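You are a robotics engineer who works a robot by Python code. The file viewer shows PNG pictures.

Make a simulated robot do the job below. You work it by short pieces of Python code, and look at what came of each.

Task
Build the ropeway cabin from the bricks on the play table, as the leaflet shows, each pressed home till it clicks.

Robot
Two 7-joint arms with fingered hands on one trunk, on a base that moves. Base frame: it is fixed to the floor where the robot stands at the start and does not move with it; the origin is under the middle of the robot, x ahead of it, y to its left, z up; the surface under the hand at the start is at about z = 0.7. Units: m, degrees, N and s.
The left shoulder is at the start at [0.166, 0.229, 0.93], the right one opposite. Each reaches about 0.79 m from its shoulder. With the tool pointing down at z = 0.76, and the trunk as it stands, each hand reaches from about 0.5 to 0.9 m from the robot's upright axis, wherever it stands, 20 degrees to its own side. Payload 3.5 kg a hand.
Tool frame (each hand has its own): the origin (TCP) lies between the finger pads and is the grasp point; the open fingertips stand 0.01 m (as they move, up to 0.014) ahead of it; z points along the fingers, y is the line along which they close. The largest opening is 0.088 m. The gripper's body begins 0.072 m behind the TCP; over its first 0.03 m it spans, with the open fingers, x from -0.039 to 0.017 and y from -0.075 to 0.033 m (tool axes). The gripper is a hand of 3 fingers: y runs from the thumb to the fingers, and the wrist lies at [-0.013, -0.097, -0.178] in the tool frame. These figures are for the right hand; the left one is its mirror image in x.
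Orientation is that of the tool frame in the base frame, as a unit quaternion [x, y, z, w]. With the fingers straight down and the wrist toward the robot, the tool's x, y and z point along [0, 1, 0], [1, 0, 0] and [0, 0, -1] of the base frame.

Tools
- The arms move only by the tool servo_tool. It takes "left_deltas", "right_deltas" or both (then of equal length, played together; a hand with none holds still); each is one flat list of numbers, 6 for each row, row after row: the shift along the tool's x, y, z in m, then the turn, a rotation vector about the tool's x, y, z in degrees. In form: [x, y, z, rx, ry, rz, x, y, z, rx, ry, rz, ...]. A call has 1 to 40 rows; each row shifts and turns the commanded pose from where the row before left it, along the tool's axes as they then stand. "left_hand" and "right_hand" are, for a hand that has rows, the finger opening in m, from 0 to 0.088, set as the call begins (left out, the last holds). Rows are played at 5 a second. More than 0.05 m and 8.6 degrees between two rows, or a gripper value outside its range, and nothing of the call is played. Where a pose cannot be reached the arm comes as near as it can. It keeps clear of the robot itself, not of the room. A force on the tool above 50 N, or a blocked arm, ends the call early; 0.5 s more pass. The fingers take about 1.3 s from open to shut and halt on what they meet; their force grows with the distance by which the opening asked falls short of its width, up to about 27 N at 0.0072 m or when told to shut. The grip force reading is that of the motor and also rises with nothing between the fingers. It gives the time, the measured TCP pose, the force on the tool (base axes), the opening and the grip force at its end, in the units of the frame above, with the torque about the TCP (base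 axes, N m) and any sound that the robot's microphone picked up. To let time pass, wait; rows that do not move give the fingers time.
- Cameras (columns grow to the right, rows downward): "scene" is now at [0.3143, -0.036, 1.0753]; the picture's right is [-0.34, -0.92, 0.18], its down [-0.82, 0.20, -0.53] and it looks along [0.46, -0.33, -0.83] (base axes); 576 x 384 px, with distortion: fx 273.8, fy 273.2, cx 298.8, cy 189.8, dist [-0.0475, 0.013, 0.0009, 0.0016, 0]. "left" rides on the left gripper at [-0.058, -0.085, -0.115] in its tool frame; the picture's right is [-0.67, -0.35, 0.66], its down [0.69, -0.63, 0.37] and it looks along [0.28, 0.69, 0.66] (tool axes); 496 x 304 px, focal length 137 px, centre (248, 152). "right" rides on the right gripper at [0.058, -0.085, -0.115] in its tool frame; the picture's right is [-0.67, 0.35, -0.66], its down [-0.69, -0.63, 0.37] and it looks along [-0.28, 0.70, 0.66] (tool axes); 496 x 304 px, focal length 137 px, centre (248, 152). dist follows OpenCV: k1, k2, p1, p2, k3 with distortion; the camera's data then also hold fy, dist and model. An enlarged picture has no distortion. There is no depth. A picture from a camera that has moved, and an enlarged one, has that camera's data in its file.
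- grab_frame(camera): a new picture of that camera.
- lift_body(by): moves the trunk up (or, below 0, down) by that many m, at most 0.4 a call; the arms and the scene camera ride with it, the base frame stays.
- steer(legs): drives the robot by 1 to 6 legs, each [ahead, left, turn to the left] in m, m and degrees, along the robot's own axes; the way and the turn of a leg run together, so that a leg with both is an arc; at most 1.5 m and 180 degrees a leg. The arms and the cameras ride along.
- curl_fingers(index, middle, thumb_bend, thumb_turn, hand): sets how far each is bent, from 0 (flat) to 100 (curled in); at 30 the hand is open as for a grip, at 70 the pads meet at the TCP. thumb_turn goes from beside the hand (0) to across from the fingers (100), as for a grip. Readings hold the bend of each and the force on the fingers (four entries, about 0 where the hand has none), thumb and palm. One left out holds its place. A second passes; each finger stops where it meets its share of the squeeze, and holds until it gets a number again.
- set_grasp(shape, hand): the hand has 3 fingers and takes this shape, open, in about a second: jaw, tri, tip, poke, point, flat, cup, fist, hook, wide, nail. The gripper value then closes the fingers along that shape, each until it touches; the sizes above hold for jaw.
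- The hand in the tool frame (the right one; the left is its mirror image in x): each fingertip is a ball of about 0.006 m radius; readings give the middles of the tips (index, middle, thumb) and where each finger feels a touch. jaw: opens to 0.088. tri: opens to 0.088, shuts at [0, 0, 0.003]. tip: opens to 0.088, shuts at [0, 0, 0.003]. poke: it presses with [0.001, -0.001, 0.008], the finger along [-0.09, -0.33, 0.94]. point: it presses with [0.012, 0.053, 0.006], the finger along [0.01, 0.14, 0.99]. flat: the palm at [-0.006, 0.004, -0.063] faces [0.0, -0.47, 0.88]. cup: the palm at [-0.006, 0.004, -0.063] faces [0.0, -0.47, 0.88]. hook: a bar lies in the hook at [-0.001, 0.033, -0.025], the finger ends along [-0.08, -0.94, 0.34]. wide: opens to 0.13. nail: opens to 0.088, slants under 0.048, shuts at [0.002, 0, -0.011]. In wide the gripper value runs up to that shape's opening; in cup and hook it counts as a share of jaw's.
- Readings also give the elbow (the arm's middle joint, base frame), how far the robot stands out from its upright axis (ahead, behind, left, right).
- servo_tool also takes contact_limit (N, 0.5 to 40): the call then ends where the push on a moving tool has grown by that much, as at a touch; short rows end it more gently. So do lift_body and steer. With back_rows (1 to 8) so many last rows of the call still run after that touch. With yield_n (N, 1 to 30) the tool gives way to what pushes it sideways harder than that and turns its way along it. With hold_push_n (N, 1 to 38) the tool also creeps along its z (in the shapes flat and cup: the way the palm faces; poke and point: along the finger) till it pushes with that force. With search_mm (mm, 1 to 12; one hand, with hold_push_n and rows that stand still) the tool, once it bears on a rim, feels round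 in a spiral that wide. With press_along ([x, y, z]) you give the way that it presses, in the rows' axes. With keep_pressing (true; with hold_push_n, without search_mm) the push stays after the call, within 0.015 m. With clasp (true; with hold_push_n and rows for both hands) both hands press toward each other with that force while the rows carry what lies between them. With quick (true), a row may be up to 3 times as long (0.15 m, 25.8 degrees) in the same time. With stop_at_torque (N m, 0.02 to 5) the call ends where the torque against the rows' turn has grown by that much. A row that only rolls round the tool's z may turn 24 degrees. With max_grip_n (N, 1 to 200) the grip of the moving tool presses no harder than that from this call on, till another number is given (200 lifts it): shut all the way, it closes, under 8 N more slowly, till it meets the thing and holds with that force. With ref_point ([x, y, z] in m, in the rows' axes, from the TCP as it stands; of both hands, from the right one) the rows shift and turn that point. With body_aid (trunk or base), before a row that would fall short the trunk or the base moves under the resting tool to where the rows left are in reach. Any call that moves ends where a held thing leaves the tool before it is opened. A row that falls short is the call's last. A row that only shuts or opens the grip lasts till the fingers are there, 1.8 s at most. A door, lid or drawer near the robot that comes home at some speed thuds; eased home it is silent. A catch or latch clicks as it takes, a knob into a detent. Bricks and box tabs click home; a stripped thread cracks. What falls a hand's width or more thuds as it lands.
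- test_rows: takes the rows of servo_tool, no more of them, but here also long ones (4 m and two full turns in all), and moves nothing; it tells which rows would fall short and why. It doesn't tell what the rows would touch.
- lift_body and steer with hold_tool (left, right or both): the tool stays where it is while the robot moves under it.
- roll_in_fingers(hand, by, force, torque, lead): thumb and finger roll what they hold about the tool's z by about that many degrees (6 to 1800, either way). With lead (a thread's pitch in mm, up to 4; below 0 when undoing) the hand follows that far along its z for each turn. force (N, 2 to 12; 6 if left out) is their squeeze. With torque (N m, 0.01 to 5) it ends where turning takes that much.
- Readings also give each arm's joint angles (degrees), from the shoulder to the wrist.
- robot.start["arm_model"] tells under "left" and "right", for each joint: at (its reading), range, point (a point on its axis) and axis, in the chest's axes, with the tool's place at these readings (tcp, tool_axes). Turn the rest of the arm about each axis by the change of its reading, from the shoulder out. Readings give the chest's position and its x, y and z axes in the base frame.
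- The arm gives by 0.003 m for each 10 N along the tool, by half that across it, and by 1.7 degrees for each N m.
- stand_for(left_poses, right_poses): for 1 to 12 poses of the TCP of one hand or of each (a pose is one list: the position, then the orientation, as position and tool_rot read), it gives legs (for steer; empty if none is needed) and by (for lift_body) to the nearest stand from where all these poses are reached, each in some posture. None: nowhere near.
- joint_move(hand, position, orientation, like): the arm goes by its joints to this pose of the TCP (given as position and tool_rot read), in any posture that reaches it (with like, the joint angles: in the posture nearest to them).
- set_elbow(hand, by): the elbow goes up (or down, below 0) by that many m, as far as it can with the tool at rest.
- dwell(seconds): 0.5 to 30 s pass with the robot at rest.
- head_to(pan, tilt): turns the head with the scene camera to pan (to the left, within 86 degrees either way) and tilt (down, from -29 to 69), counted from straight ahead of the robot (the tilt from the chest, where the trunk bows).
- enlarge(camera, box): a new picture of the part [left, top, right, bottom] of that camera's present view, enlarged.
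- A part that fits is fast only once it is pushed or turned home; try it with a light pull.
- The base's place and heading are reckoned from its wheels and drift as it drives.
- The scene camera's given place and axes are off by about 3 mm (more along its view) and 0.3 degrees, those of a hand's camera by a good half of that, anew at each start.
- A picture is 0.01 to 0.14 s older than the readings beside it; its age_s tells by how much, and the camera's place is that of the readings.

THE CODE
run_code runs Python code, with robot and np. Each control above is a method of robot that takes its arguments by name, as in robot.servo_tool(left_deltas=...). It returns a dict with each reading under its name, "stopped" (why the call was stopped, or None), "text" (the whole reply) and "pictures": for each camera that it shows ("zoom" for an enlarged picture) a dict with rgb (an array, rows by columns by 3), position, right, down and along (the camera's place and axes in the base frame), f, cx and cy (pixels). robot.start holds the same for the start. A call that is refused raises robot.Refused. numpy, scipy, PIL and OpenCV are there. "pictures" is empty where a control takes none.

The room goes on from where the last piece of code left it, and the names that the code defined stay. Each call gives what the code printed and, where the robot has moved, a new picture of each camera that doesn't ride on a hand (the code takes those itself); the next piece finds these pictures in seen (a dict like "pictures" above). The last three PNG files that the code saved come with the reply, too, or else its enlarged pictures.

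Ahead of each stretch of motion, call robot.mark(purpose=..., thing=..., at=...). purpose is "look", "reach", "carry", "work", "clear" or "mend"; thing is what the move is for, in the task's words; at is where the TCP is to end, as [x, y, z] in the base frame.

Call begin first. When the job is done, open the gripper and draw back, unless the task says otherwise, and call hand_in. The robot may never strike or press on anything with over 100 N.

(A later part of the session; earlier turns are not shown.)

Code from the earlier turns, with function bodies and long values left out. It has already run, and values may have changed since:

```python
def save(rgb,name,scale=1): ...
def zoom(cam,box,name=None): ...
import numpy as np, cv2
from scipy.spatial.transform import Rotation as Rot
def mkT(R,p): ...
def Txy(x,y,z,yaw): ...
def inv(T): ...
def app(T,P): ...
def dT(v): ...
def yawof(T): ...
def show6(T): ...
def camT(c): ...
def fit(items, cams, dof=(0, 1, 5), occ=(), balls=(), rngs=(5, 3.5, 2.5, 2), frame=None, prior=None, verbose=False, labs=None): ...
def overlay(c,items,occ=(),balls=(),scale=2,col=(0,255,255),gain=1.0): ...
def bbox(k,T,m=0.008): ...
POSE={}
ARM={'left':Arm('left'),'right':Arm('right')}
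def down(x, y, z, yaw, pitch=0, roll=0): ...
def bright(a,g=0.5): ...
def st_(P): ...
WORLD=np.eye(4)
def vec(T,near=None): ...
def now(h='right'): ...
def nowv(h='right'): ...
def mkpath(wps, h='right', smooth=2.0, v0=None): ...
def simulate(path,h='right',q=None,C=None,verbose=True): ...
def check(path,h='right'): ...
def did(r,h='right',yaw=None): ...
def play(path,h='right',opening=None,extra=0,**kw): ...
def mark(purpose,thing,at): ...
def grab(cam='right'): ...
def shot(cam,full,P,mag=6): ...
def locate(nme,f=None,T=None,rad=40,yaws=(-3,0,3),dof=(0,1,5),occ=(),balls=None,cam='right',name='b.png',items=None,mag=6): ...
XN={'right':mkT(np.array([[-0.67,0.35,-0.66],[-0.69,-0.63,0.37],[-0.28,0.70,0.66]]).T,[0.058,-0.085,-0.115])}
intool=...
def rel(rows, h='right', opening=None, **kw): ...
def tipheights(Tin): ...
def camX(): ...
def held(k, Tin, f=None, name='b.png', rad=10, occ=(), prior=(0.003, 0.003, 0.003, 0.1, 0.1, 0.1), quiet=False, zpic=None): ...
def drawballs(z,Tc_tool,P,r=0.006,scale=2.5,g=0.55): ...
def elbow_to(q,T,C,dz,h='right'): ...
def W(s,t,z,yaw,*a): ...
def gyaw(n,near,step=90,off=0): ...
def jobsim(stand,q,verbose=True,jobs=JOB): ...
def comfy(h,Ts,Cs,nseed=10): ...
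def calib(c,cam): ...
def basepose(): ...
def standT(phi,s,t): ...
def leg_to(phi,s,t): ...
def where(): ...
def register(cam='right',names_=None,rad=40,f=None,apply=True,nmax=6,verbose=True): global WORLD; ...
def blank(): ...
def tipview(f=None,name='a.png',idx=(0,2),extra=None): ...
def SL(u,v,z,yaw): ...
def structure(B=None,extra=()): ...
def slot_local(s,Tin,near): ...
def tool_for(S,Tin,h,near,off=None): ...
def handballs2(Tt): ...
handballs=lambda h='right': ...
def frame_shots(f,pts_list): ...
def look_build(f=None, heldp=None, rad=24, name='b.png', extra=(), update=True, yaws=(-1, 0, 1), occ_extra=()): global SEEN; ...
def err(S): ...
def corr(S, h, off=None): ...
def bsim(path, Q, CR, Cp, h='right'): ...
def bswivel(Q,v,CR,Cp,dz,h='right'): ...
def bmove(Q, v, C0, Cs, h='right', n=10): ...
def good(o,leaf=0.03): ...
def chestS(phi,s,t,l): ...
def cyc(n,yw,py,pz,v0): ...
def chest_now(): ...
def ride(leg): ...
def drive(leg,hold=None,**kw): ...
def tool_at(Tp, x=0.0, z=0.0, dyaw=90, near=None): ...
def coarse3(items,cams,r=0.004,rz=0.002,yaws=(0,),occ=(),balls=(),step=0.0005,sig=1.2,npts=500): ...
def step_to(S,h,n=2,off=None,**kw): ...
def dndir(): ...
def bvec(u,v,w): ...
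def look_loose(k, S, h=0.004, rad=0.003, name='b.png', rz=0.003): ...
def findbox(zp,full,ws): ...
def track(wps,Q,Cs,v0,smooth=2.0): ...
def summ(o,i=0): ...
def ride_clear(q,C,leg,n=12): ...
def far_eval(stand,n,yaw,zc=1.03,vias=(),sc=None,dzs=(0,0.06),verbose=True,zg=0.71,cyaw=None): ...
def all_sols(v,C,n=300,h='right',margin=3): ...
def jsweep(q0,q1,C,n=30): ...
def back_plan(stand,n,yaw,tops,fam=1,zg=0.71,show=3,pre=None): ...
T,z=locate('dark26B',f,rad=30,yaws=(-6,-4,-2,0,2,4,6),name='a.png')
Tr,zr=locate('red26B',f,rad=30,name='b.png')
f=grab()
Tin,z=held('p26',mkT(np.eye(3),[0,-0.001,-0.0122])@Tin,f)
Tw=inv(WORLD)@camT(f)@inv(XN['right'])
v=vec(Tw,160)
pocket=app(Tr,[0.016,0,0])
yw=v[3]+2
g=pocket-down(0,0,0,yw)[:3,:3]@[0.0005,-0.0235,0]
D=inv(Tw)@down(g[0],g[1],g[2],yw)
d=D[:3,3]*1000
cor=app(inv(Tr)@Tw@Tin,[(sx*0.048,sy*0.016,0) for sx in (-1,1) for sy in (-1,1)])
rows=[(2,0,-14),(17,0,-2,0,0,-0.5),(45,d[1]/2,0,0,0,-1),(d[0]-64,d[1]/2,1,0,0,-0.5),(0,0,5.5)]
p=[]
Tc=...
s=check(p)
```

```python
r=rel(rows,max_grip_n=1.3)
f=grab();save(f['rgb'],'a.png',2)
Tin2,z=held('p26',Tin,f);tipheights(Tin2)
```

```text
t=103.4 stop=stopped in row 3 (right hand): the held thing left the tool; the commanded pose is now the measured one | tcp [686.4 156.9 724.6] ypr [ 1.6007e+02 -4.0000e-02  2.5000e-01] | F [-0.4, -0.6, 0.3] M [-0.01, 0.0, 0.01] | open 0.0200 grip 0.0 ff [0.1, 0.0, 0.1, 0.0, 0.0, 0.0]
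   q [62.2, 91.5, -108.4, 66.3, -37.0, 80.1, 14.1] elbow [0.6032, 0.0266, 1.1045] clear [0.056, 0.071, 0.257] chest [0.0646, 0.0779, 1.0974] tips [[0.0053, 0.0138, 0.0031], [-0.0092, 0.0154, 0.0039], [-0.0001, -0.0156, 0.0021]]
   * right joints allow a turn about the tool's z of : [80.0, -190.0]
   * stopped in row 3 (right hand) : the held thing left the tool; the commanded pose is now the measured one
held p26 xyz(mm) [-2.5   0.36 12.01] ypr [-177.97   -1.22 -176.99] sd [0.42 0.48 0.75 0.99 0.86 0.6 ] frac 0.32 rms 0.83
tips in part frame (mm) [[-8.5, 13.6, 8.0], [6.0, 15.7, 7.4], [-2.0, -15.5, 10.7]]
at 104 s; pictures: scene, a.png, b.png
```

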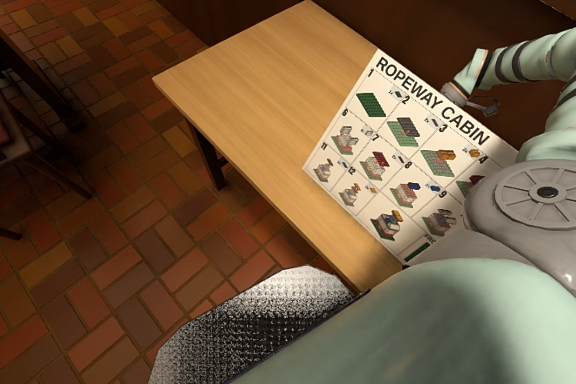

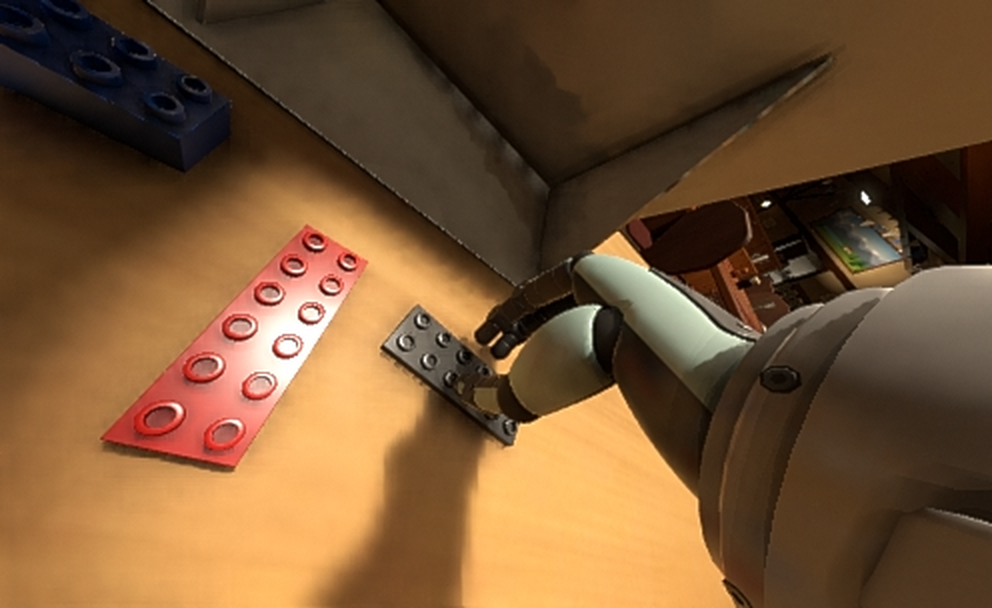

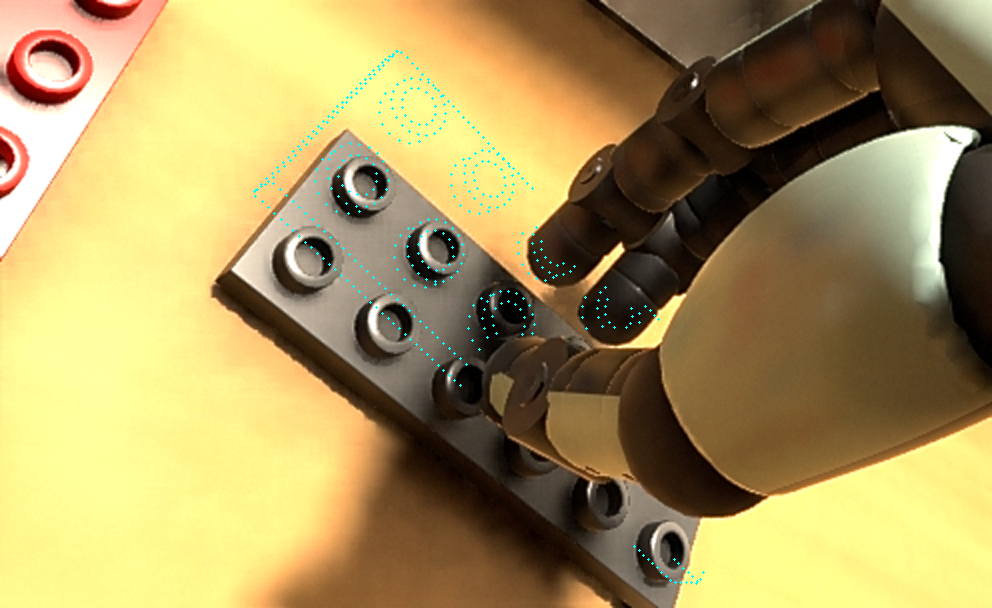

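```python
T,z=locate('dark26B',f,rad=40,yaws=(-6,-4,-2,0,2,4,6),name='a.png');Tin=intool(T,z);print(show6(Tin));POSE['dark26B']=T
g=tool_at(T,near=160);Pr=Tr[:3,3]
for yw in (84.7,100,115):
    p=mkpath([(g[0],g[1],0.696,g[3]),(g[0],g[1],0.712,g[3]),(Pr[0],Pr[1],0.712,yw),(Pr[0],Pr[1],0.705,yw)],smooth=0.5)
    s=check(p);print(s['leaf'].round(3))
print(ARM['right'].rng)
```

```text
dark26B score 0.78 xyz(mm) [691.53 160.68 700.  ] ypr [70.94  0.    0.  ] shift [ 2.3 -0.9  0. ] frac 0.86 rms 0.6 
   6dof xyz(mm) [691.81 160.4  700.37] ypr [71.07  0.31 -0.77] sd [0.13 0.14 0.27 0.35 0.31 0.16] 0.58
xyz(mm) [-5.77 -4.93 25.51] ypr [179.17   0.19 179.83]
sim: rows 12 ikerr 0.0000 leaf 0.054@0 table/wall 0.048 self 0.256 jointmargin 38(j3) q_end [  40.  107. -109.   91.   44.   40.   20.] elbow [ 0.589 -0.044  1.147]
test: every row is in reach
[0.054 0.058 0.062 0.065 0.069 0.074 0.079 0.084 0.09  0.083 0.073 0.066]
sim: rows 10 ikerr 0.0000 leaf 0.054@0 table/wall 0.048 self 0.256 jointmargin 38(j3) q_end [  41.  104. -109.   84.   24.   49.   22.] elbow [ 0.592 -0.038  1.136]
test: every row is in reach
[0.054 0.059 0.062 0.066 0.071 0.076 0.081 0.087 0.092 0.09 ]
sim: rows 8 ikerr 0.0000 leaf 0.054@0 table/wall 0.048 self 0.256 jointmargin 38(j3) q_end [  43.  102. -109.   77.    8.   59.   19.] elbow [ 0.596 -0.03   1.125]
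test: every row is in reach
[0.054 0.059 0.063 0.068 0.073 0.078 0.084 0.086]
[[ -66.  170.]
 [ -23.  147.]
 [-147.  147.]
 [   2.  144.]
 [-164.  164.]
 [-164.  164.]
 [-172.  172.]]
at 104 s; pictures: scene, a.png
```

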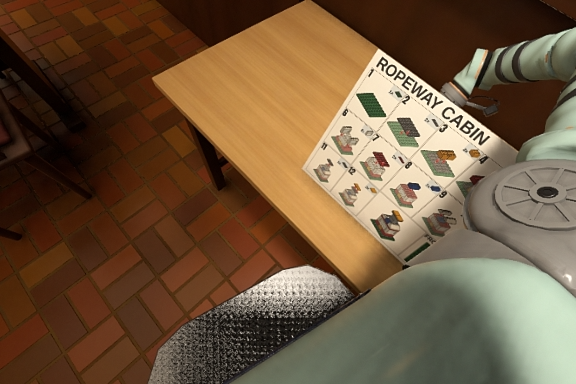

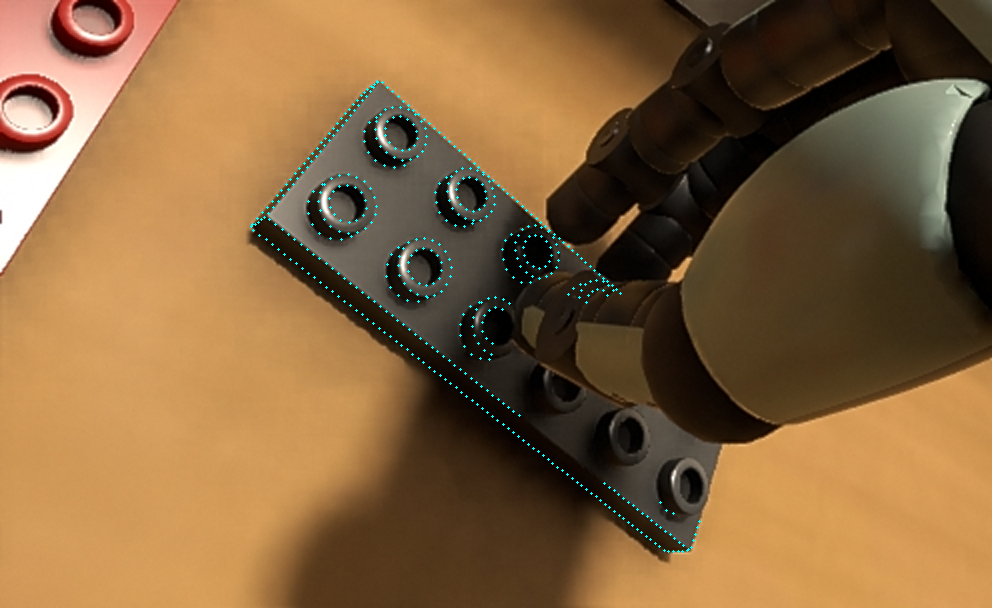

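```python
r=did(robot.set_grasp(shape='nail',hand='right'))
r=rel([(-2,-1.2,0.5,0,0,-0.3),(-2,-1.2,1,0,0,-0.3),(-2.1,-1.1,2,0,0,-0.2),(0,0,3),(0,0,4),(0,0,4),(0,0,4),(0,0,3)],opening=0.042)
f=grab();T,z=locate('dark26B',f,rad=15,name='b.png');Tin=intool(T,z);print(show6(Tin));tipheights(Tin)
```

```text
t=104.9 stop=None | tcp [686.1 156.  725.3] ypr [ 1.6007e+02 -4.0000e-02  2.5000e-01] | F [0.8, 0.4, 0.3] M [0.01, -0.01, -0.01] | open 0.0778 grip 0.2 ff [0.0, 0.1, 0.0, 0.0, 0.0, 0.0]
   q [62.2, 91.5, -108.4, 66.3, -36.9, 80.0, 14.1] elbow [0.6032, 0.0266, 1.1045] clear [0.056, 0.071, 0.257] chest [0.066, 0.0763, 1.098] tips [[0.0005, 0.047, 0.002], [-0.0065, -0.004, -0.038], [0.0009, -0.0474, 0.0017]]
t=106.9 stop=None | tcp [691.4 162.8 702.5] ypr [ 1.6048e+02 -7.0000e-02  9.0000e-02] | F [0.4, -0.2, -0.2] M [0.0, -0.01, 0.01] | open 0.0418 grip 0.0 ff [0.1, 0.0, 0.0, 0.1, 0.0, 0.1]
   q [59.3, 86.6, -107.7, 59.9, -35.6, 81.7, 11.3] elbow [0.6051, 0.0391, 1.0831] clear [0.054, 0.048, 0.256] chest [0.066, 0.0763, 1.098] tips [[0.0002, 0.0271, -0.0109], [-0.0068, -0.0042, -0.0395], [0.0002, -0.0282, -0.011]]
   * right joints allow a turn about the tool's z of : [80.0, -190.0]
dark26B score 0.87 xyz(mm) [691.88 159.86 700.  ] ypr [71.01  0.    0.  ] shift [ 0.3 -0.8  0. ] frac 0.91 rms 0.54 
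   6dof xyz(mm) [692.44 159.39 700.79] ypr [ 7.097e+01 -6.000e-02 -8.000e-01] sd [0.16 0.13 0.24 0.29 0.29 0.2 ] 0.55
xyz(mm) [ 0.78 -1.84  3.63] ypr [179.65   0.18 179.78]
tips in part frame (mm) [[0.8, 28.9, 14.6], [7.7, -2.6, 43.1], [0.5, -26.4, 14.5]]
at 107 s; pictures: scene, b.png
```

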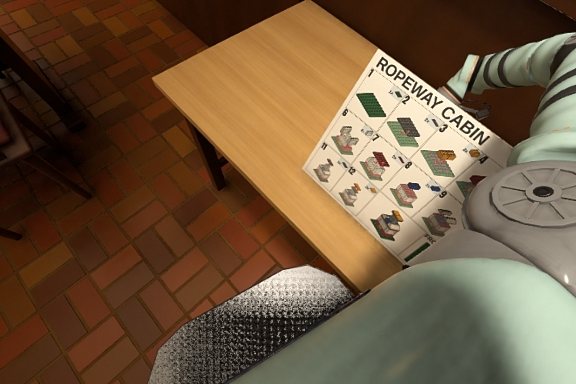

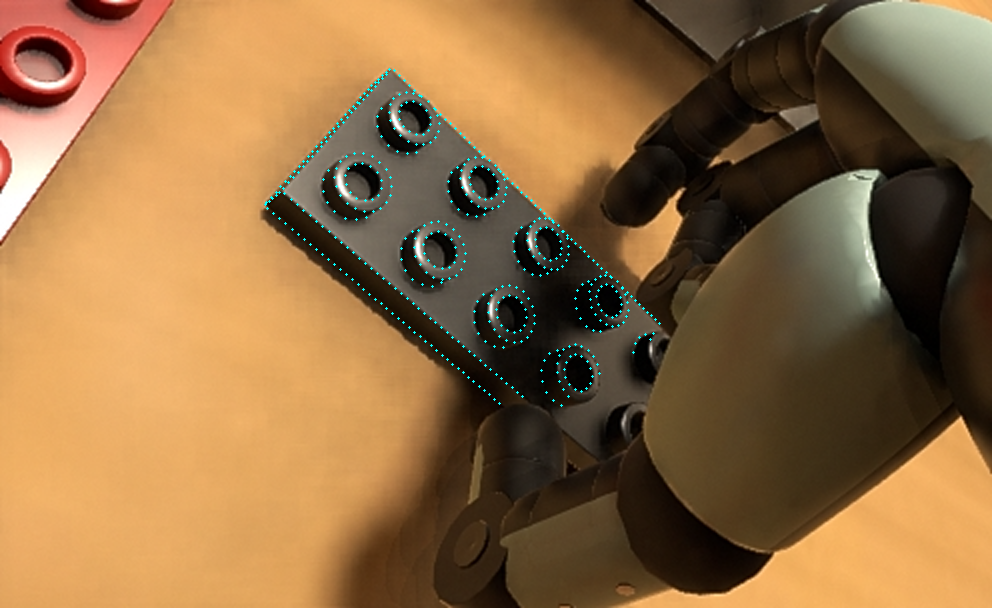

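```python
POSE['dark26B']=T
r=rel([(0.3,-0.2,2.5),(0.2,-0.1,2)]+[(0,0,0.6)]*7,contact_limit=2.0)
r=rel([(0,0,0)]*5,opening=0.0,max_grip_n=5,hold_push_n=3)
f=grab();Tin,z=held('p26',mkT(np.eye(3),[0,0,-0.007])@Tin,f);tipheights(Tin)
```

```text
t=109.2 stop=stopped in row 9 (right hand): the force on the tool changed by as much as was asked; the commanded pose now lies on the row's line, as far along as the tool got | tcp [691.6 160.1 695.7] ypr [ 1.6064e+02 -7.0000e-02  9.0000e-02] | F [-0.1, -0.2, -0.6] M [-0.02, 0.05, 0.0] | open 0.0420 grip 0.1 ff [0.1, 0.0, 0.0, 0.0, 0.0, 0.0]
   q [58.2, 85.5, -107.4, 58.6, -35.0, 81.8, 10.5] elbow [0.6071, 0.0386, 1.0787] clear [0.05, 0.042, 0.256] chest [0.066, 0.0763, 1.098] tips [[0.0002, 0.0271, -0.0109], [-0.0068, -0.0042, -0.0395], [0.0008, -0.0273, -0.0112]]
   * right joints allow a turn about the tool's z of : [80.0, -190.0]
   * stopped in row 9 (right hand) : the force on the tool changed by as much as was asked; the commanded pose now lies on the row's line, as far along as the tool got
t=111.3 stop=None | tcp [691.4 160.  695.2] ypr [ 1.6064e+02 -7.0000e-02  9.0000e-02] | F [0.7, 0.5, 3.9] M [-0.02, -0.02, 0.03] | open 0.0261 grip 5.3 ff [8.4, 0.0, 0.1, 0.0, 6.5, 0.0]
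   q [58.0, 85.3, -107.3, 58.0, -35.0, 82.1, 10.2] elbow [0.6039, 0.0416, 1.0746] clear [0.049, 0.041, 0.255] chest [0.0655, 0.0762, 1.098] tips [[0.0013, 0.0179, -0.0098], [-0.0078, -0.0022, -0.0466], [0.0011, -0.0211, -0.0106]]
   * left_mean force : [0.11, 0.32, -0.2]
   * right_mean force : [0.73, -0.42, 3.29]
   * right_touch : [[0.0011, 0.0146, -0.0084], None, [0.0015, -0.0169, -0.0082]]
   * right joints allow a turn about the tool's z of : [80.0, -190.0]
held p26 xyz(mm) [-0.12 -1.93 -3.93] ypr [179.38   0.21 179.22] sd [0.17 0.13 0.24 0.29 0.31 0.21] frac 0.92 rms 0.53
tips in part frame (mm) [[-1.2, 19.8, 6.1], [7.8, -0.9, 42.6], [-1.4, -19.2, 6.4]]
at 111 s; pictures: scene, b.png
```

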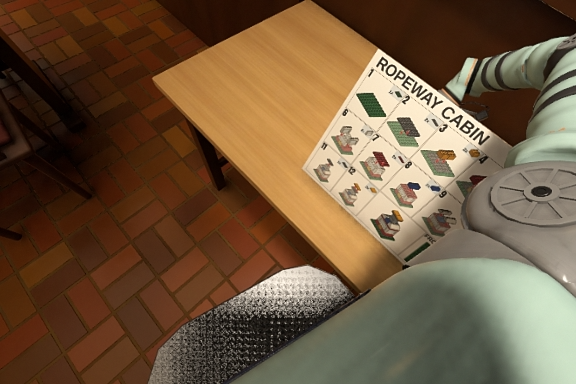

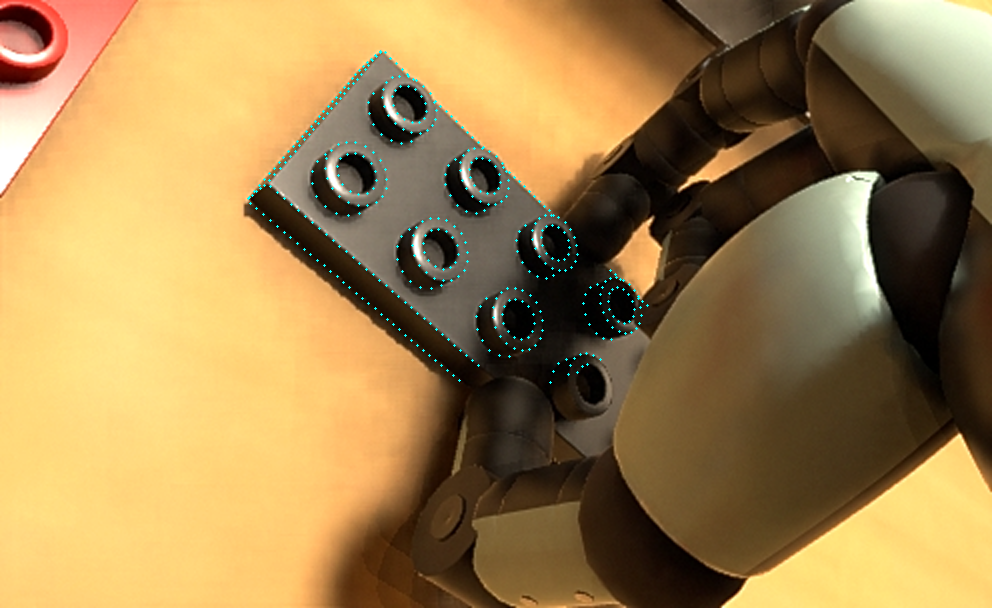

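```python
Tw=inv(WORLD)@camT(f)@inv(XN['right']);v=vec(Tw,160);vn=nowv()
Tp=Tw@Tin;Tp=Txy(Tp[0,3],Tp[1,3],Tp[2,3],yawof(Tp))
goal=Tr@Txy(-0.008,0,0,180);goal[2,3]=Tp[2,3]
g=vec(goal@inv(Tp)@Tw,85);d=g-v;print(d)
fr=[0,0.07,0.26,0.5,0.74,0.93,1,1];hz=[9,18,20,20,20,19,15,11.3]
p=[vn+d*a+[0,0,h/1000,0,0,0] for a,h in zip(fr,hz)]
s=simulate(p)
print(np.abs(np.diff(s['Q'],axis=0)).max(0))
r=play(p,quick=True)
f=grab();save(f['rgb'],'a.png',2)
```

```text
[ 1.34746335e-02 -9.15903910e-02  0.00000000e+00 -7.65167302e+01
  2.77555756e-17  0.00000000e+00]
sim: rows 8 ikerr 0.0002 leaf 0.055@0 table/wall 0.050 self 0.256 jointmargin 39(j3) q_end [  39.  106. -107.   89.   42.   41.   24.] elbow [ 0.587 -0.044  1.144]
[ 5.51903214  5.12096737  0.94619694  7.10075678 19.52685832 11.22564912
  7.11649101]
t=113.2 stop=None | tcp [705.1  68.6 708.7] ypr [83.9   0.11 -0.12] | F [0.0, 1.1, 7.9] M [-0.13, 0.06, -0.03] | open 0.0239 grip 5.2 ff [25.8, 0.0, 0.0, 0.0, 12.0, 0.0]
   q [36.4, 106.4, -103.8, 88.9, 42.0, 40.2, 23.7] elbow [0.5881, -0.0509, 1.1473] clear [0.072, 0.055, 0.26] chest [0.061, 0.0777, 1.098] tips [[0.0024, 0.0185, -0.0096], [-0.0064, -0.0022, -0.0477], [0.0013, -0.0189, -0.0119]]
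   * right_touch : [[0.0007, 0.017, -0.0038], None, [-0.0021, -0.0146, -0.0074]]
   * right joints allow a turn about the tool's z of : [70.0, -250.0]
at 113 s; pictures: scene, a.png
```

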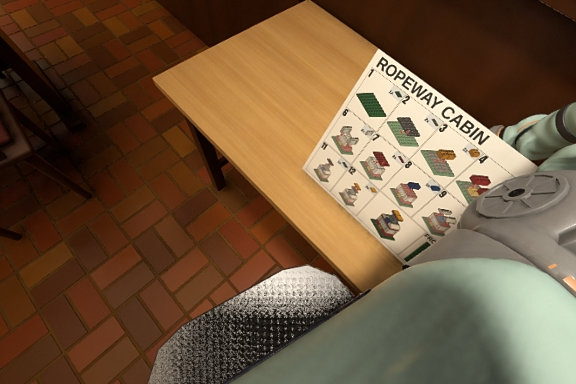

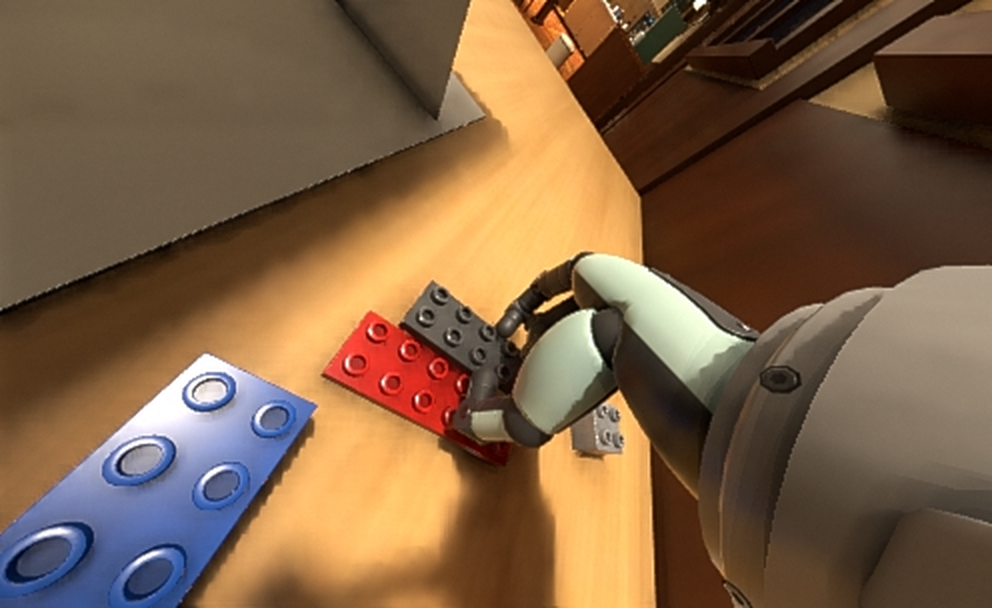

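```python
z=zoom('right',[150,125,300,245]);save(bright(z['rgb'],0.7),'a.png',2)
z=zoom('right',[190,135,273,215]);save(bright(z['rgb'],0.6),'b.png',2)
```

```text
at 113 s; pictures: a.png, b.png
```

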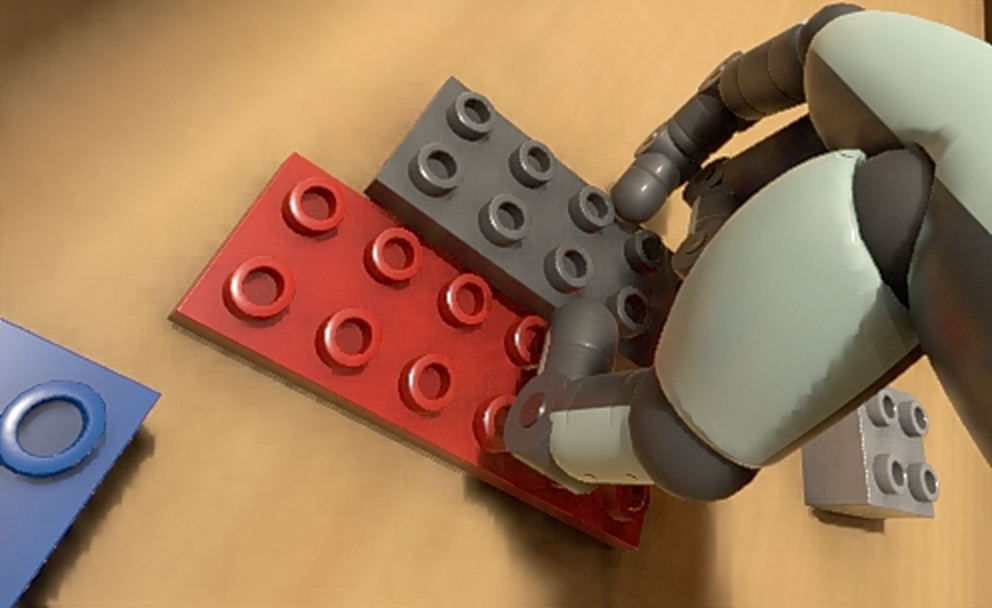

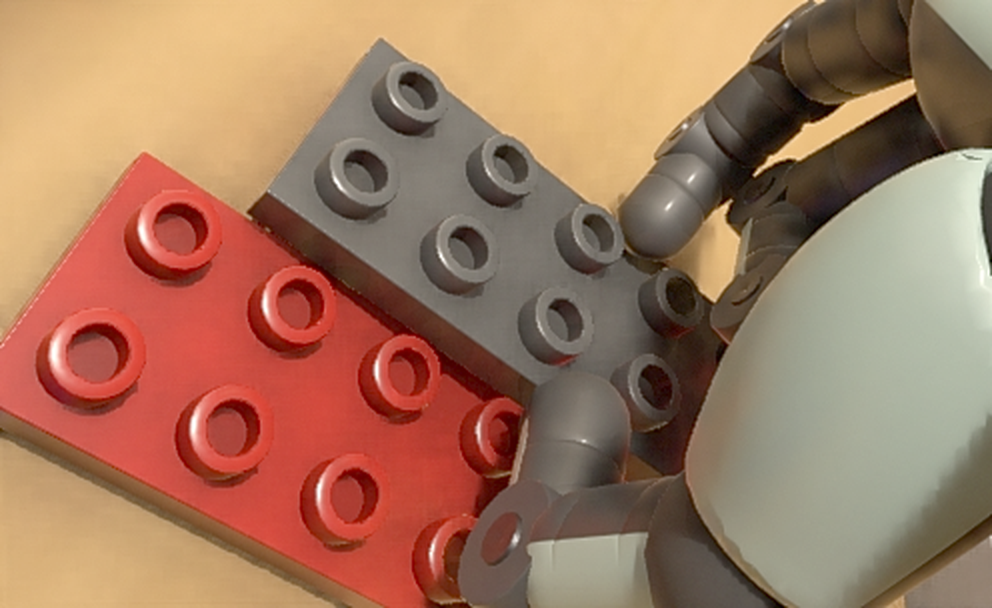

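```python
f=grab();Tw=inv(WORLD)@camT(f)@inv(XN['right']);b=handballs2(Tw)
z=shot('right',f,np.vstack([bbox('p26',Tr,0.01),bbox('p26',Tr@Txy(0,0.03,0,0),0.01)]))
best=None
for dy in np.arange(0.016,0.04,0.006):
    T0=Tr@Txy(0,dy,0,0);M,sc=coarse3([('p26',T0)],[z],r=0.006,rz=0,yaws=(-9,-6,-3,0,3,6,9),balls=b,step=0.001)
    if best is None or sc>best[0]:best=(sc,M@T0)
print(best[0]);M,info=fit([('p26',best[1])],[z],balls=b);Tr2=M@best[1];print('red',show6(Tr2),info)
best=None
for tilt in (-25,-18,-12,-6,0,6,12):
  for roll in (-6,0,6):
    T0=Tw@mkT(np.eye(3),[0,0,0.003])@Tin@dT(np.r_[0,0,0,np.radians([tilt,roll,0])])
    M,sc=coarse3([('p26',T0)],[z],r=0.006,rz=0.005,yaws=(-6,-3,0,3,6),balls=b,step=0.001,occ=[('p26',Tr2)],npts=250)
    if best is None or sc>best[0]:best=(sc,M@T0,tilt,roll)
print(best[0],best[2:]);M,info=fit([('p26',best[1])],[z],dof=range(6),balls=b,occ=[('p26',Tr2)]);Td=M@best[1];print('dark',show6(Td),info)
print((app(Td,[(sx*0.048,sy*0.016,0) for sx in (-1,1) for sy in (-1,1)])*1000).round(1))
tipheights(inv(Tw)@Td)
save(overlay(z,[('p26',Tr2),('p26',Td)],(),b,gain=1.3)['rgb'],'a.png')
```

```text
0.777105816540525
red xyz(mm) [694.14  42.52 700.  ] ypr [-178.    0.    0.] {'n': 569, 'frac': 0.86, 'rms': 0.68, 'x': array([-0.23,  0.38,  1.32]), 'sd': array([0.06, 0.05, 0.1 ])}
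0.8638419143132174 (-6, -6)
dark xyz(mm) [707.45  69.66 711.16] ypr [-2.75 -4.87 -5.2 ] {'n': 424, 'frac': 0.9, 'rms': 0.43, 'x': array([-0.32, -0.45,  0.13,  1.49,  1.43, -0.42]), 'sd': array([0.14, 0.29, 0.37, 0.43, 0.44, 0.28])}
[[658.8  56.  708.5]
 [660.6  87.9 705.6]
 [754.3  51.5 716.7]
 [756.1  83.3 713.8]]
tips in part frame (mm) [[-2.0, 17.7, 11.5], [8.7, -6.9, 46.7], [-2.9, -19.7, 10.4]]
at 113 s; pictures: a.png
```

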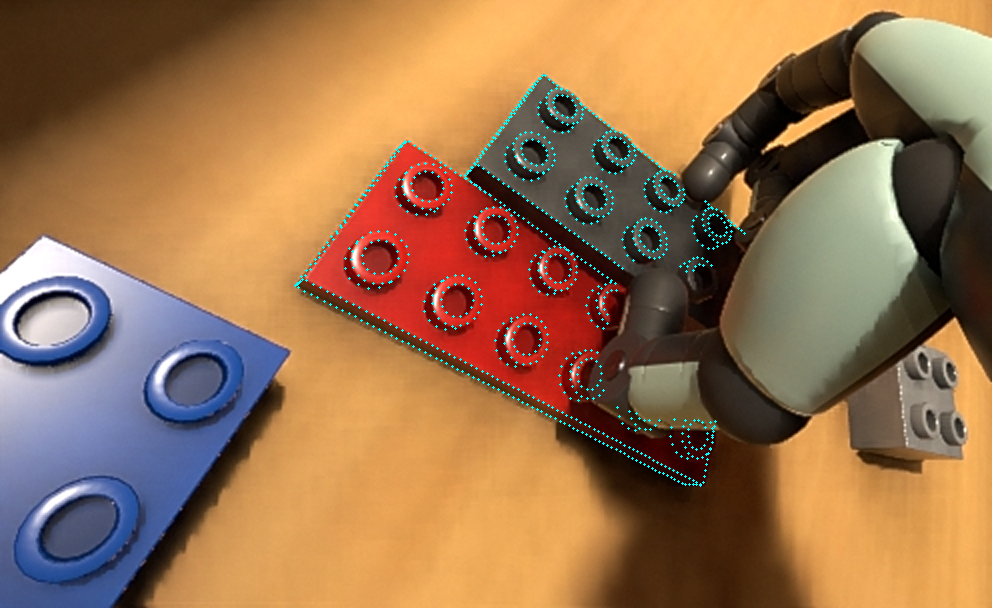

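```python
POSE['red26B']=Tr2
v=vec(Tw,85);vn=nowv()
Tp=Txy(Td[0,3],Td[1,3],Td[2,3],yawof(Td))
goal=Tr2@Txy(-0.008,0,0,180);goal[2,3]=Tp[2,3]
g=vec(goal@inv(Tp)@Tw,85);d=g-v;print(d)
fr=[0,0,0.25,0.85,1,1,1];hz=[8,17,19,19,15,7,2.2]
p=[vn+d*a+[0,0,h/1000,0,0,0] for a,h in zip(fr,hz)]
s=simulate(p)
r=play(p)
f=grab();z=zoom('right',[150,125,300,245]);save(bright(z['rgb'],0.7),'a.png',1)
```

```text
[-0.00533088 -0.02698001  0.          4.75271753  0.          0.        ]
sim: rows 7 ikerr 0.0001 leaf 0.075@0 table/wall 0.057 self 0.258 jointmargin 37(j2) q_end [  34.  107. -106.   87.   37.   47.   20.] elbow [ 0.584 -0.05   1.147]
t=114.2 stop=stopped in row 3 (right hand): the held thing left the tool; the commanded pose is now the measured one | tcp [704.9  69.6 719.7] ypr [84.13  0.12  0.11] | F [0.7, 0.7, -0.3] M [0.04, -0.02, 0.0] | open 0.0085 grip 0.1 ff [0.0, 0.0, 0.0, 0.0, 0.1, 0.0]
   q [36.7, 108.5, -103.3, 90.8, 40.5, 39.6, 24.9] elbow [0.5804, -0.0554, 1.1603] clear [0.075, 0.066, 0.259] chest [0.0649, 0.0768, 1.0993] tips [[0.0029, 0.0078, -0.0104], [-0.0082, -0.0044, -0.0398], [0.0024, -0.0128, -0.0113]]
   * right joints allow a turn about the tool's z of : [60.0, -250.0]
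   * stopped in row 3 (right hand) : the held thing left the tool; the commanded pose is now the measured one
at 114 s; pictures: scene, a.png
```

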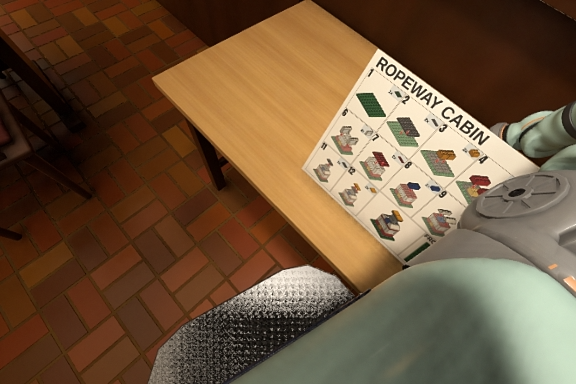

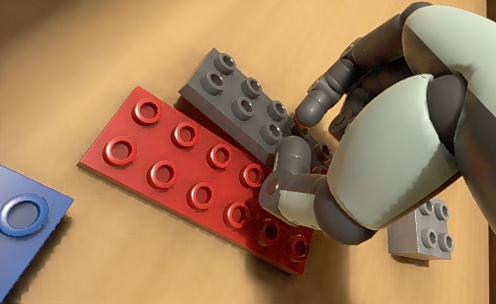

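```python
f=grab();Tw=inv(WORLD)@camT(f)@inv(XN['right']);b=handballs2(Tw)
z=shot('right',f,np.vstack([bbox('p26',Tr2,0.01),bbox('p26',Td,0.01)]))
M,sc=coarse3([('p26',Tr2)],[z],r=0.006,rz=0,yaws=(-6,-3,0,3,6),balls=b,step=0.001);T0=M@Tr2
M,info=fit([('p26',T0)],[z],balls=b);Tr2=M@T0;print('red',sc,show6(Tr2),info)
best=None
for tilt in (-35,-28,-21,-14):
  for roll in (-5,0,5):
    T0=Txy(Td[0,3],Td[1,3],0.706,yawof(Td))@dT(np.r_[0,0,0,np.radians([tilt,roll,0])])
    M,sc=coarse3([('p26',T0)],[z],r=0.007,rz=0.003,yaws=(-6,-3,0,3,6),balls=b,step=0.001,occ=[('p26',Tr2)],npts=250)
    if best is None or sc>best[0]:best=(sc,M@T0,tilt,roll)
print(best[0],best[2:]);M,info=fit([('p26',best[1])],[z],dof=range(6),balls=b,occ=[('p26',Tr2)]);Td=M@best[1];print('dark',show6(Td),info)
print((app(Td,[(sx*0.048,sy*0.016,0) for sx in (-1,1) for sy in (-1,1)])*1000).round(1))
print((app(inv(Tr2)@Td,[(sx*0.048,sy*0.016,0) for sx in (-1,1) for sy in (-1,1)])*1000).round(1))
save(overlay(z,[('p26',Tr2),('p26',Td)],(),b,gain=1.3)['rgb'],'a.png');save(bright(z['rgb'],0.7),'b.png',2)
```

```text
red 0.8674804347620466 xyz(mm) [693.24  40.17 700.  ] ypr [-177.95    0.      0.  ] {'n': 649, 'frac': 0.89, 'rms': 0.63, 'x': array([ 0.1 , -0.35,  0.05]), 'sd': array([0.04, 0.03, 0.07])}
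0.92602324686606 (-21, 0)
dark xyz(mm) [705.97  68.92 706.04] ypr [-4.730e+00  2.000e-02 -2.094e+01] {'n': 396, 'frac': 0.91, 'rms': 0.54, 'x': array([-0.4 , -0.75,  2.04,  0.06,  0.01,  1.02]), 'sd': array([0.14, 0.34, 0.49, 0.36, 0.36, 0.25])}
[[656.9  58.  711.8]
 [659.4  87.8 700.3]
 [752.6  50.1 711.7]
 [755.   79.8 700.3]]
[[ 35.7 -19.1  11.8]
 [ 32.2 -48.8   0.3]
 [-59.7  -7.8  11.7]
 [-63.2 -37.4   0.3]]
at 114 s; pictures: a.png, b.png
```

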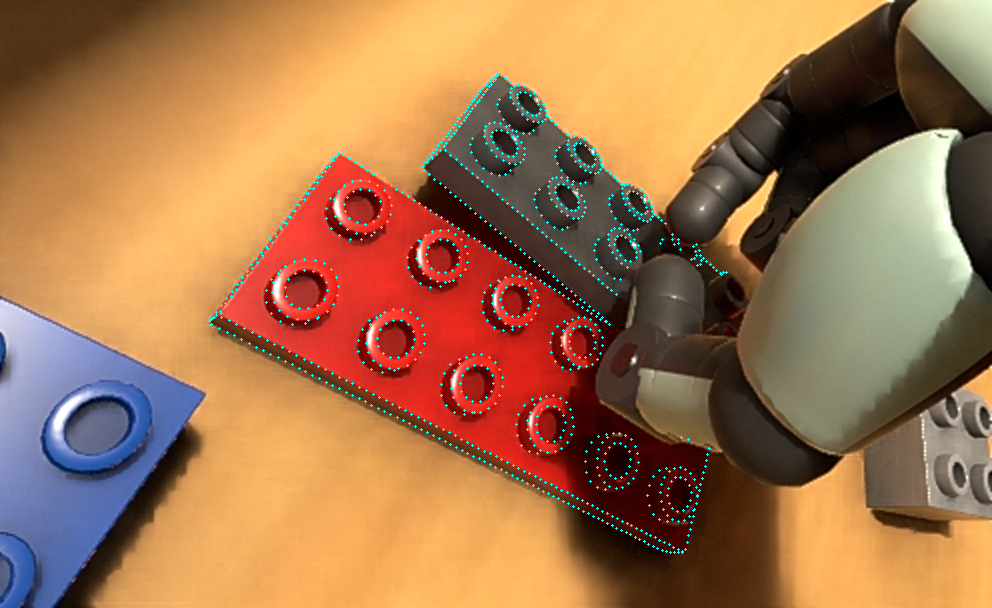

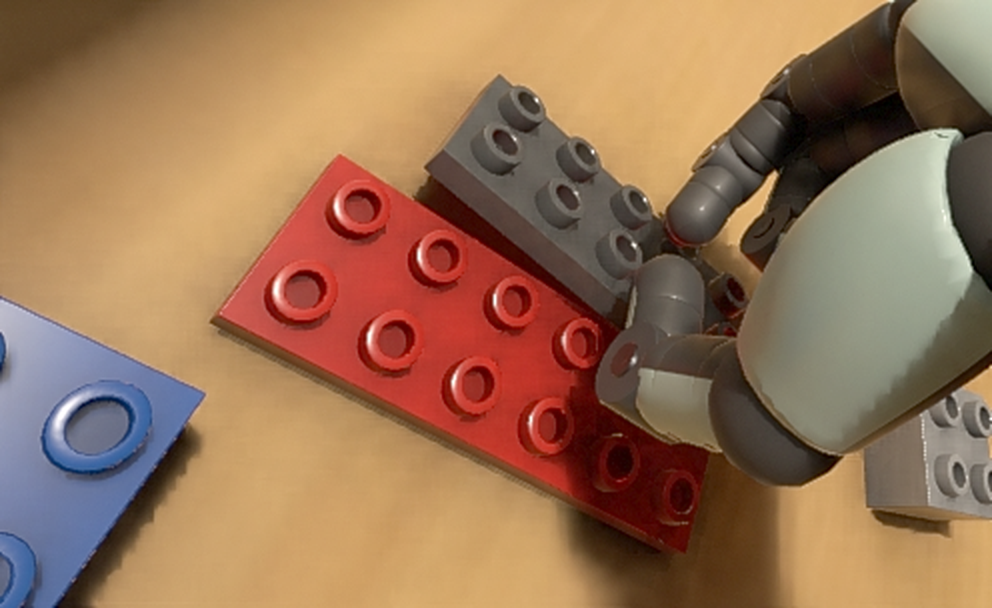

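```python
z1=zoom('right',[222,140,305,191]);z2=zoom('right',[205,170,288,221])
a=cv2.resize(bright(z1['rgb'],0.55),None,fx=3,fy=3,interpolation=cv2.INTER_CUBIC);save(a,'a.png',1)
a=cv2.resize(bright(z2['rgb'],0.55),None,fx=3,fy=3,interpolation=cv2.INTER_CUBIC);save(a,'b.png',1)
print(z1['f'],z1['cx'],z1['cy'],z2['f'],z2['cx'],z2['cy'])
print([k for k in robot.start.keys()])
print(robot.start['text'][:200])
```

```text
815.9 155.6 71.5 815.9 256.9 -107.3
['stopped', 'text', 'time_s', 'left_position', 'left_tool_rot', 'left_ft_force', 'left_moment', 'left_opening', 'left_gripper_force', 'left_shape', 'left_bend', 'left_finger forces', 'left_fingertips', 'left_joint angles', 'left_elbow', 'right_position', 'right_tool_rot', 'right_ft_force', 'right_moment', 'right_opening', 'right_gripper_force', 'right_shape', 'right_bend', 'right_finger forces', 'right_fingertips', 'right_joint angles', 'right_elbow', 'trunk travel left (down, up)', 'robot x, y, heading', 'stands out', 'chest position', 'chest axes', 'head pan, tilt', 'pictures', 'arm_model']
time_s: 0.0
left_position: [0.4676, 0.0019, 1.0259]
left_tool_rot: [0.707, 0.707, 0.0, -0.001]
left_ft_force: [0.5, -0.7, -0.7]
left_moment: [-0.04, 0.02, -0.02]
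left_opening: 0.0878
left_gripper_forc
at 114 s; pictures: a.png, b.png
```

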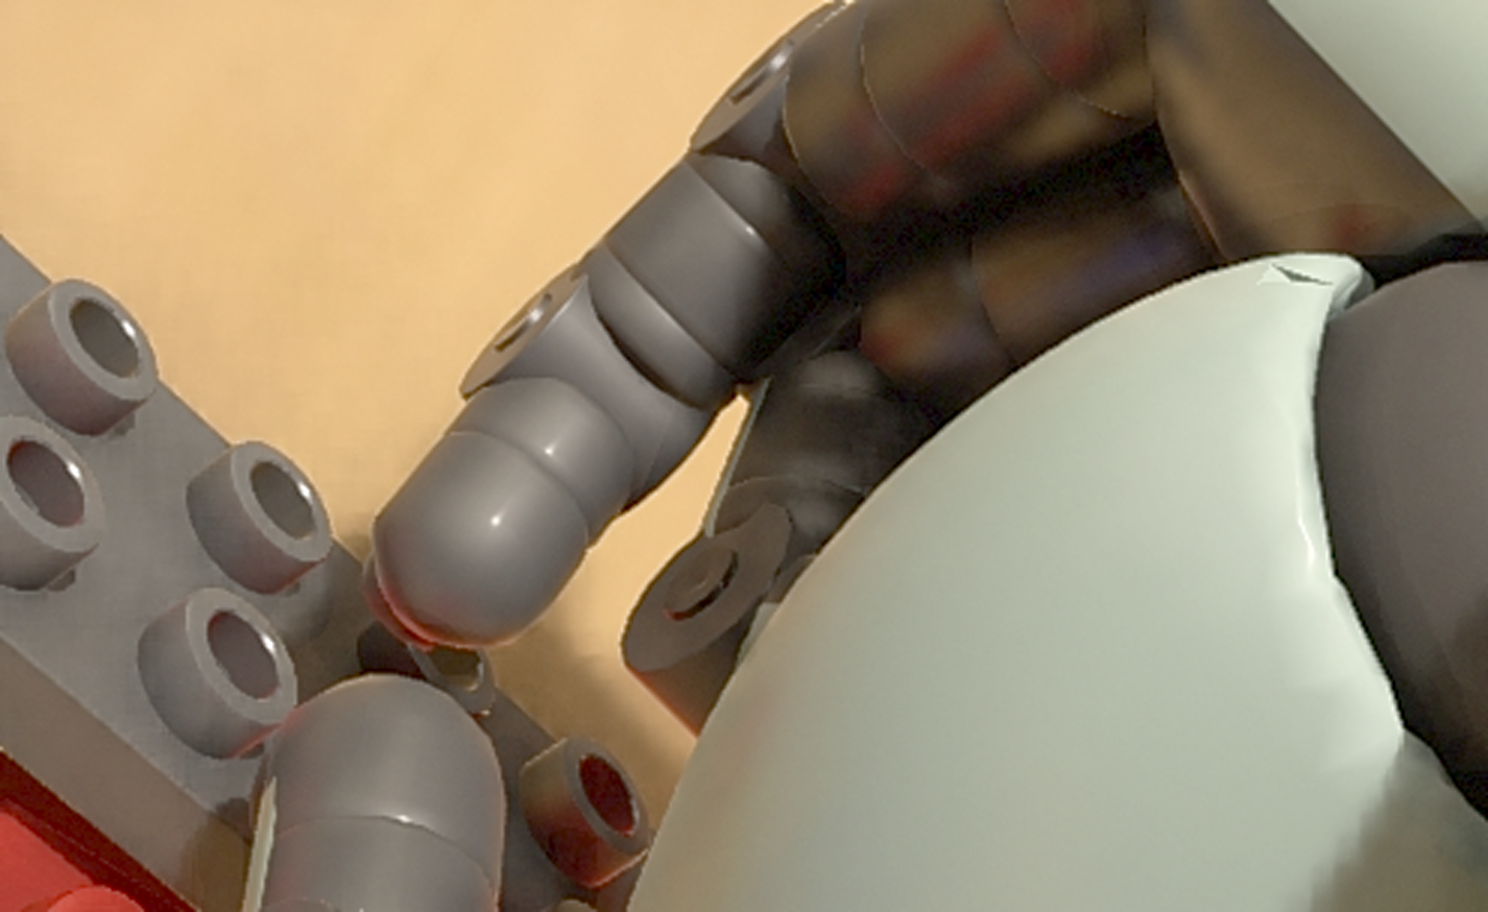

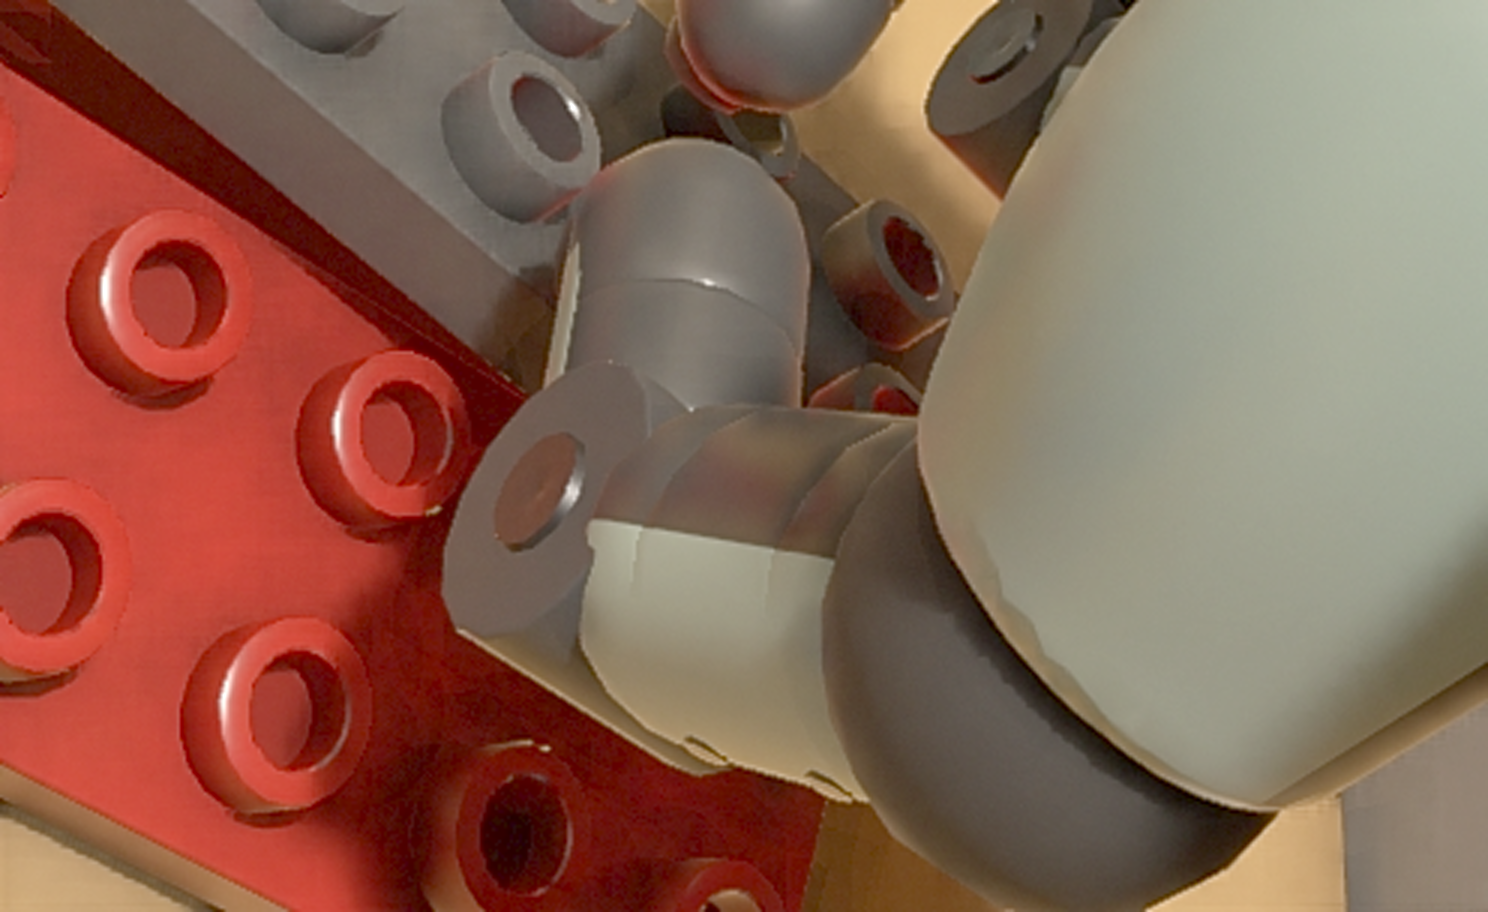

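```python
POSE['red26B']=Tr2
v=vec(Tw,85);vn=nowv();print(v,vn)
yw=85.3;Rm=down(0,0,0,yw)[:3,:3];tb=np.array([0.0005,-0.0277,-0.0112])
c0=app(Td,[0.001,-0.016,0.0064]);ey=np.array([np.cos(np.radians(yw)),np.sin(np.radians(yw)),0]);print('high edge',c0)
def tb_pose(dy,z):
    P=c0+ey*dy;P[2]=z;return np.r_[P-Rm@tb,yw,0,0]-v+vn
pts=[(-0.012,0.7315),(-0.012,0.731),(-0.012,0.7295),(-0.012,0.725),(-0.011,0.7205),(-0.006,0.7195),(-0.001,0.719),(0.004,0.7172),(0.009,0.7135),(0.014,0.7115),(0.020,0.7105),(0.0215,0.7105),(0.018,0.7105)]
p=[tb_pose(*a) for a in pts]
s=simulate(p)
r=play(p,opening=0.042,contact_limit=4)
f=grab();z=zoom('right',[150,125,300,245]);save(bright(z['rgb'],0.7),'a.png',2)
```

```text
[ 7.04892549e-01  6.81205074e-02  7.20167279e-01  8.40870577e+01
  2.58282387e-03 -7.01623135e-02] [7.04900485e-01 6.95746128e-02 7.19700000e-01 8.41255094e+01
 1.20782254e-01 1.08164716e-01]
high edge [0.7059265  0.05622087 0.71773664]
sim: rows 13 ikerr 0.0001 leaf 0.074@11 table/wall 0.045 self 0.259 jointmargin 39(j2) q_end [  39.  103. -102.   87.   38.   36.   30.] elbow [ 0.593 -0.035  1.133]
t=117.2 stop=stopped in row 11 (right hand): the force on the tool changed by as much as was asked; the commanded pose now lies on the row's line, as far along as the tool got | tcp [709.9  93.6 701.7] ypr [85.16  0.22 -0.24] | F [0.7, 0.3, 2.6] M [-0.08, 0.03, 0.01] | open 0.0431 grip 0.0 ff [0.0, 0.0, 0.0, 0.0, 2.2, 0.0]
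   q [37.8, 104.4, -101.5, 87.6, 39.1, 36.6, 28.2] elbow [0.5889, -0.0447, 1.1409] clear [0.074, 0.048, 0.261] chest [0.064, 0.0762, 1.0981] tips [[0.0012, 0.0263, -0.0108], [-0.0083, -0.0027, -0.0401], [0.0016, -0.0278, -0.0114]]
   * right_touch : [None, None, [-0.0021, -0.0238, -0.0046]]
   * right joints allow a turn about the tool's z of : [20.0, -250.0]
   * stopped in row 11 (right hand) : the force on the tool changed by as much as was asked; the commanded pose now lies on the row's line, as far along as the tool got
at 117 s; pictures: scene, a.png
```

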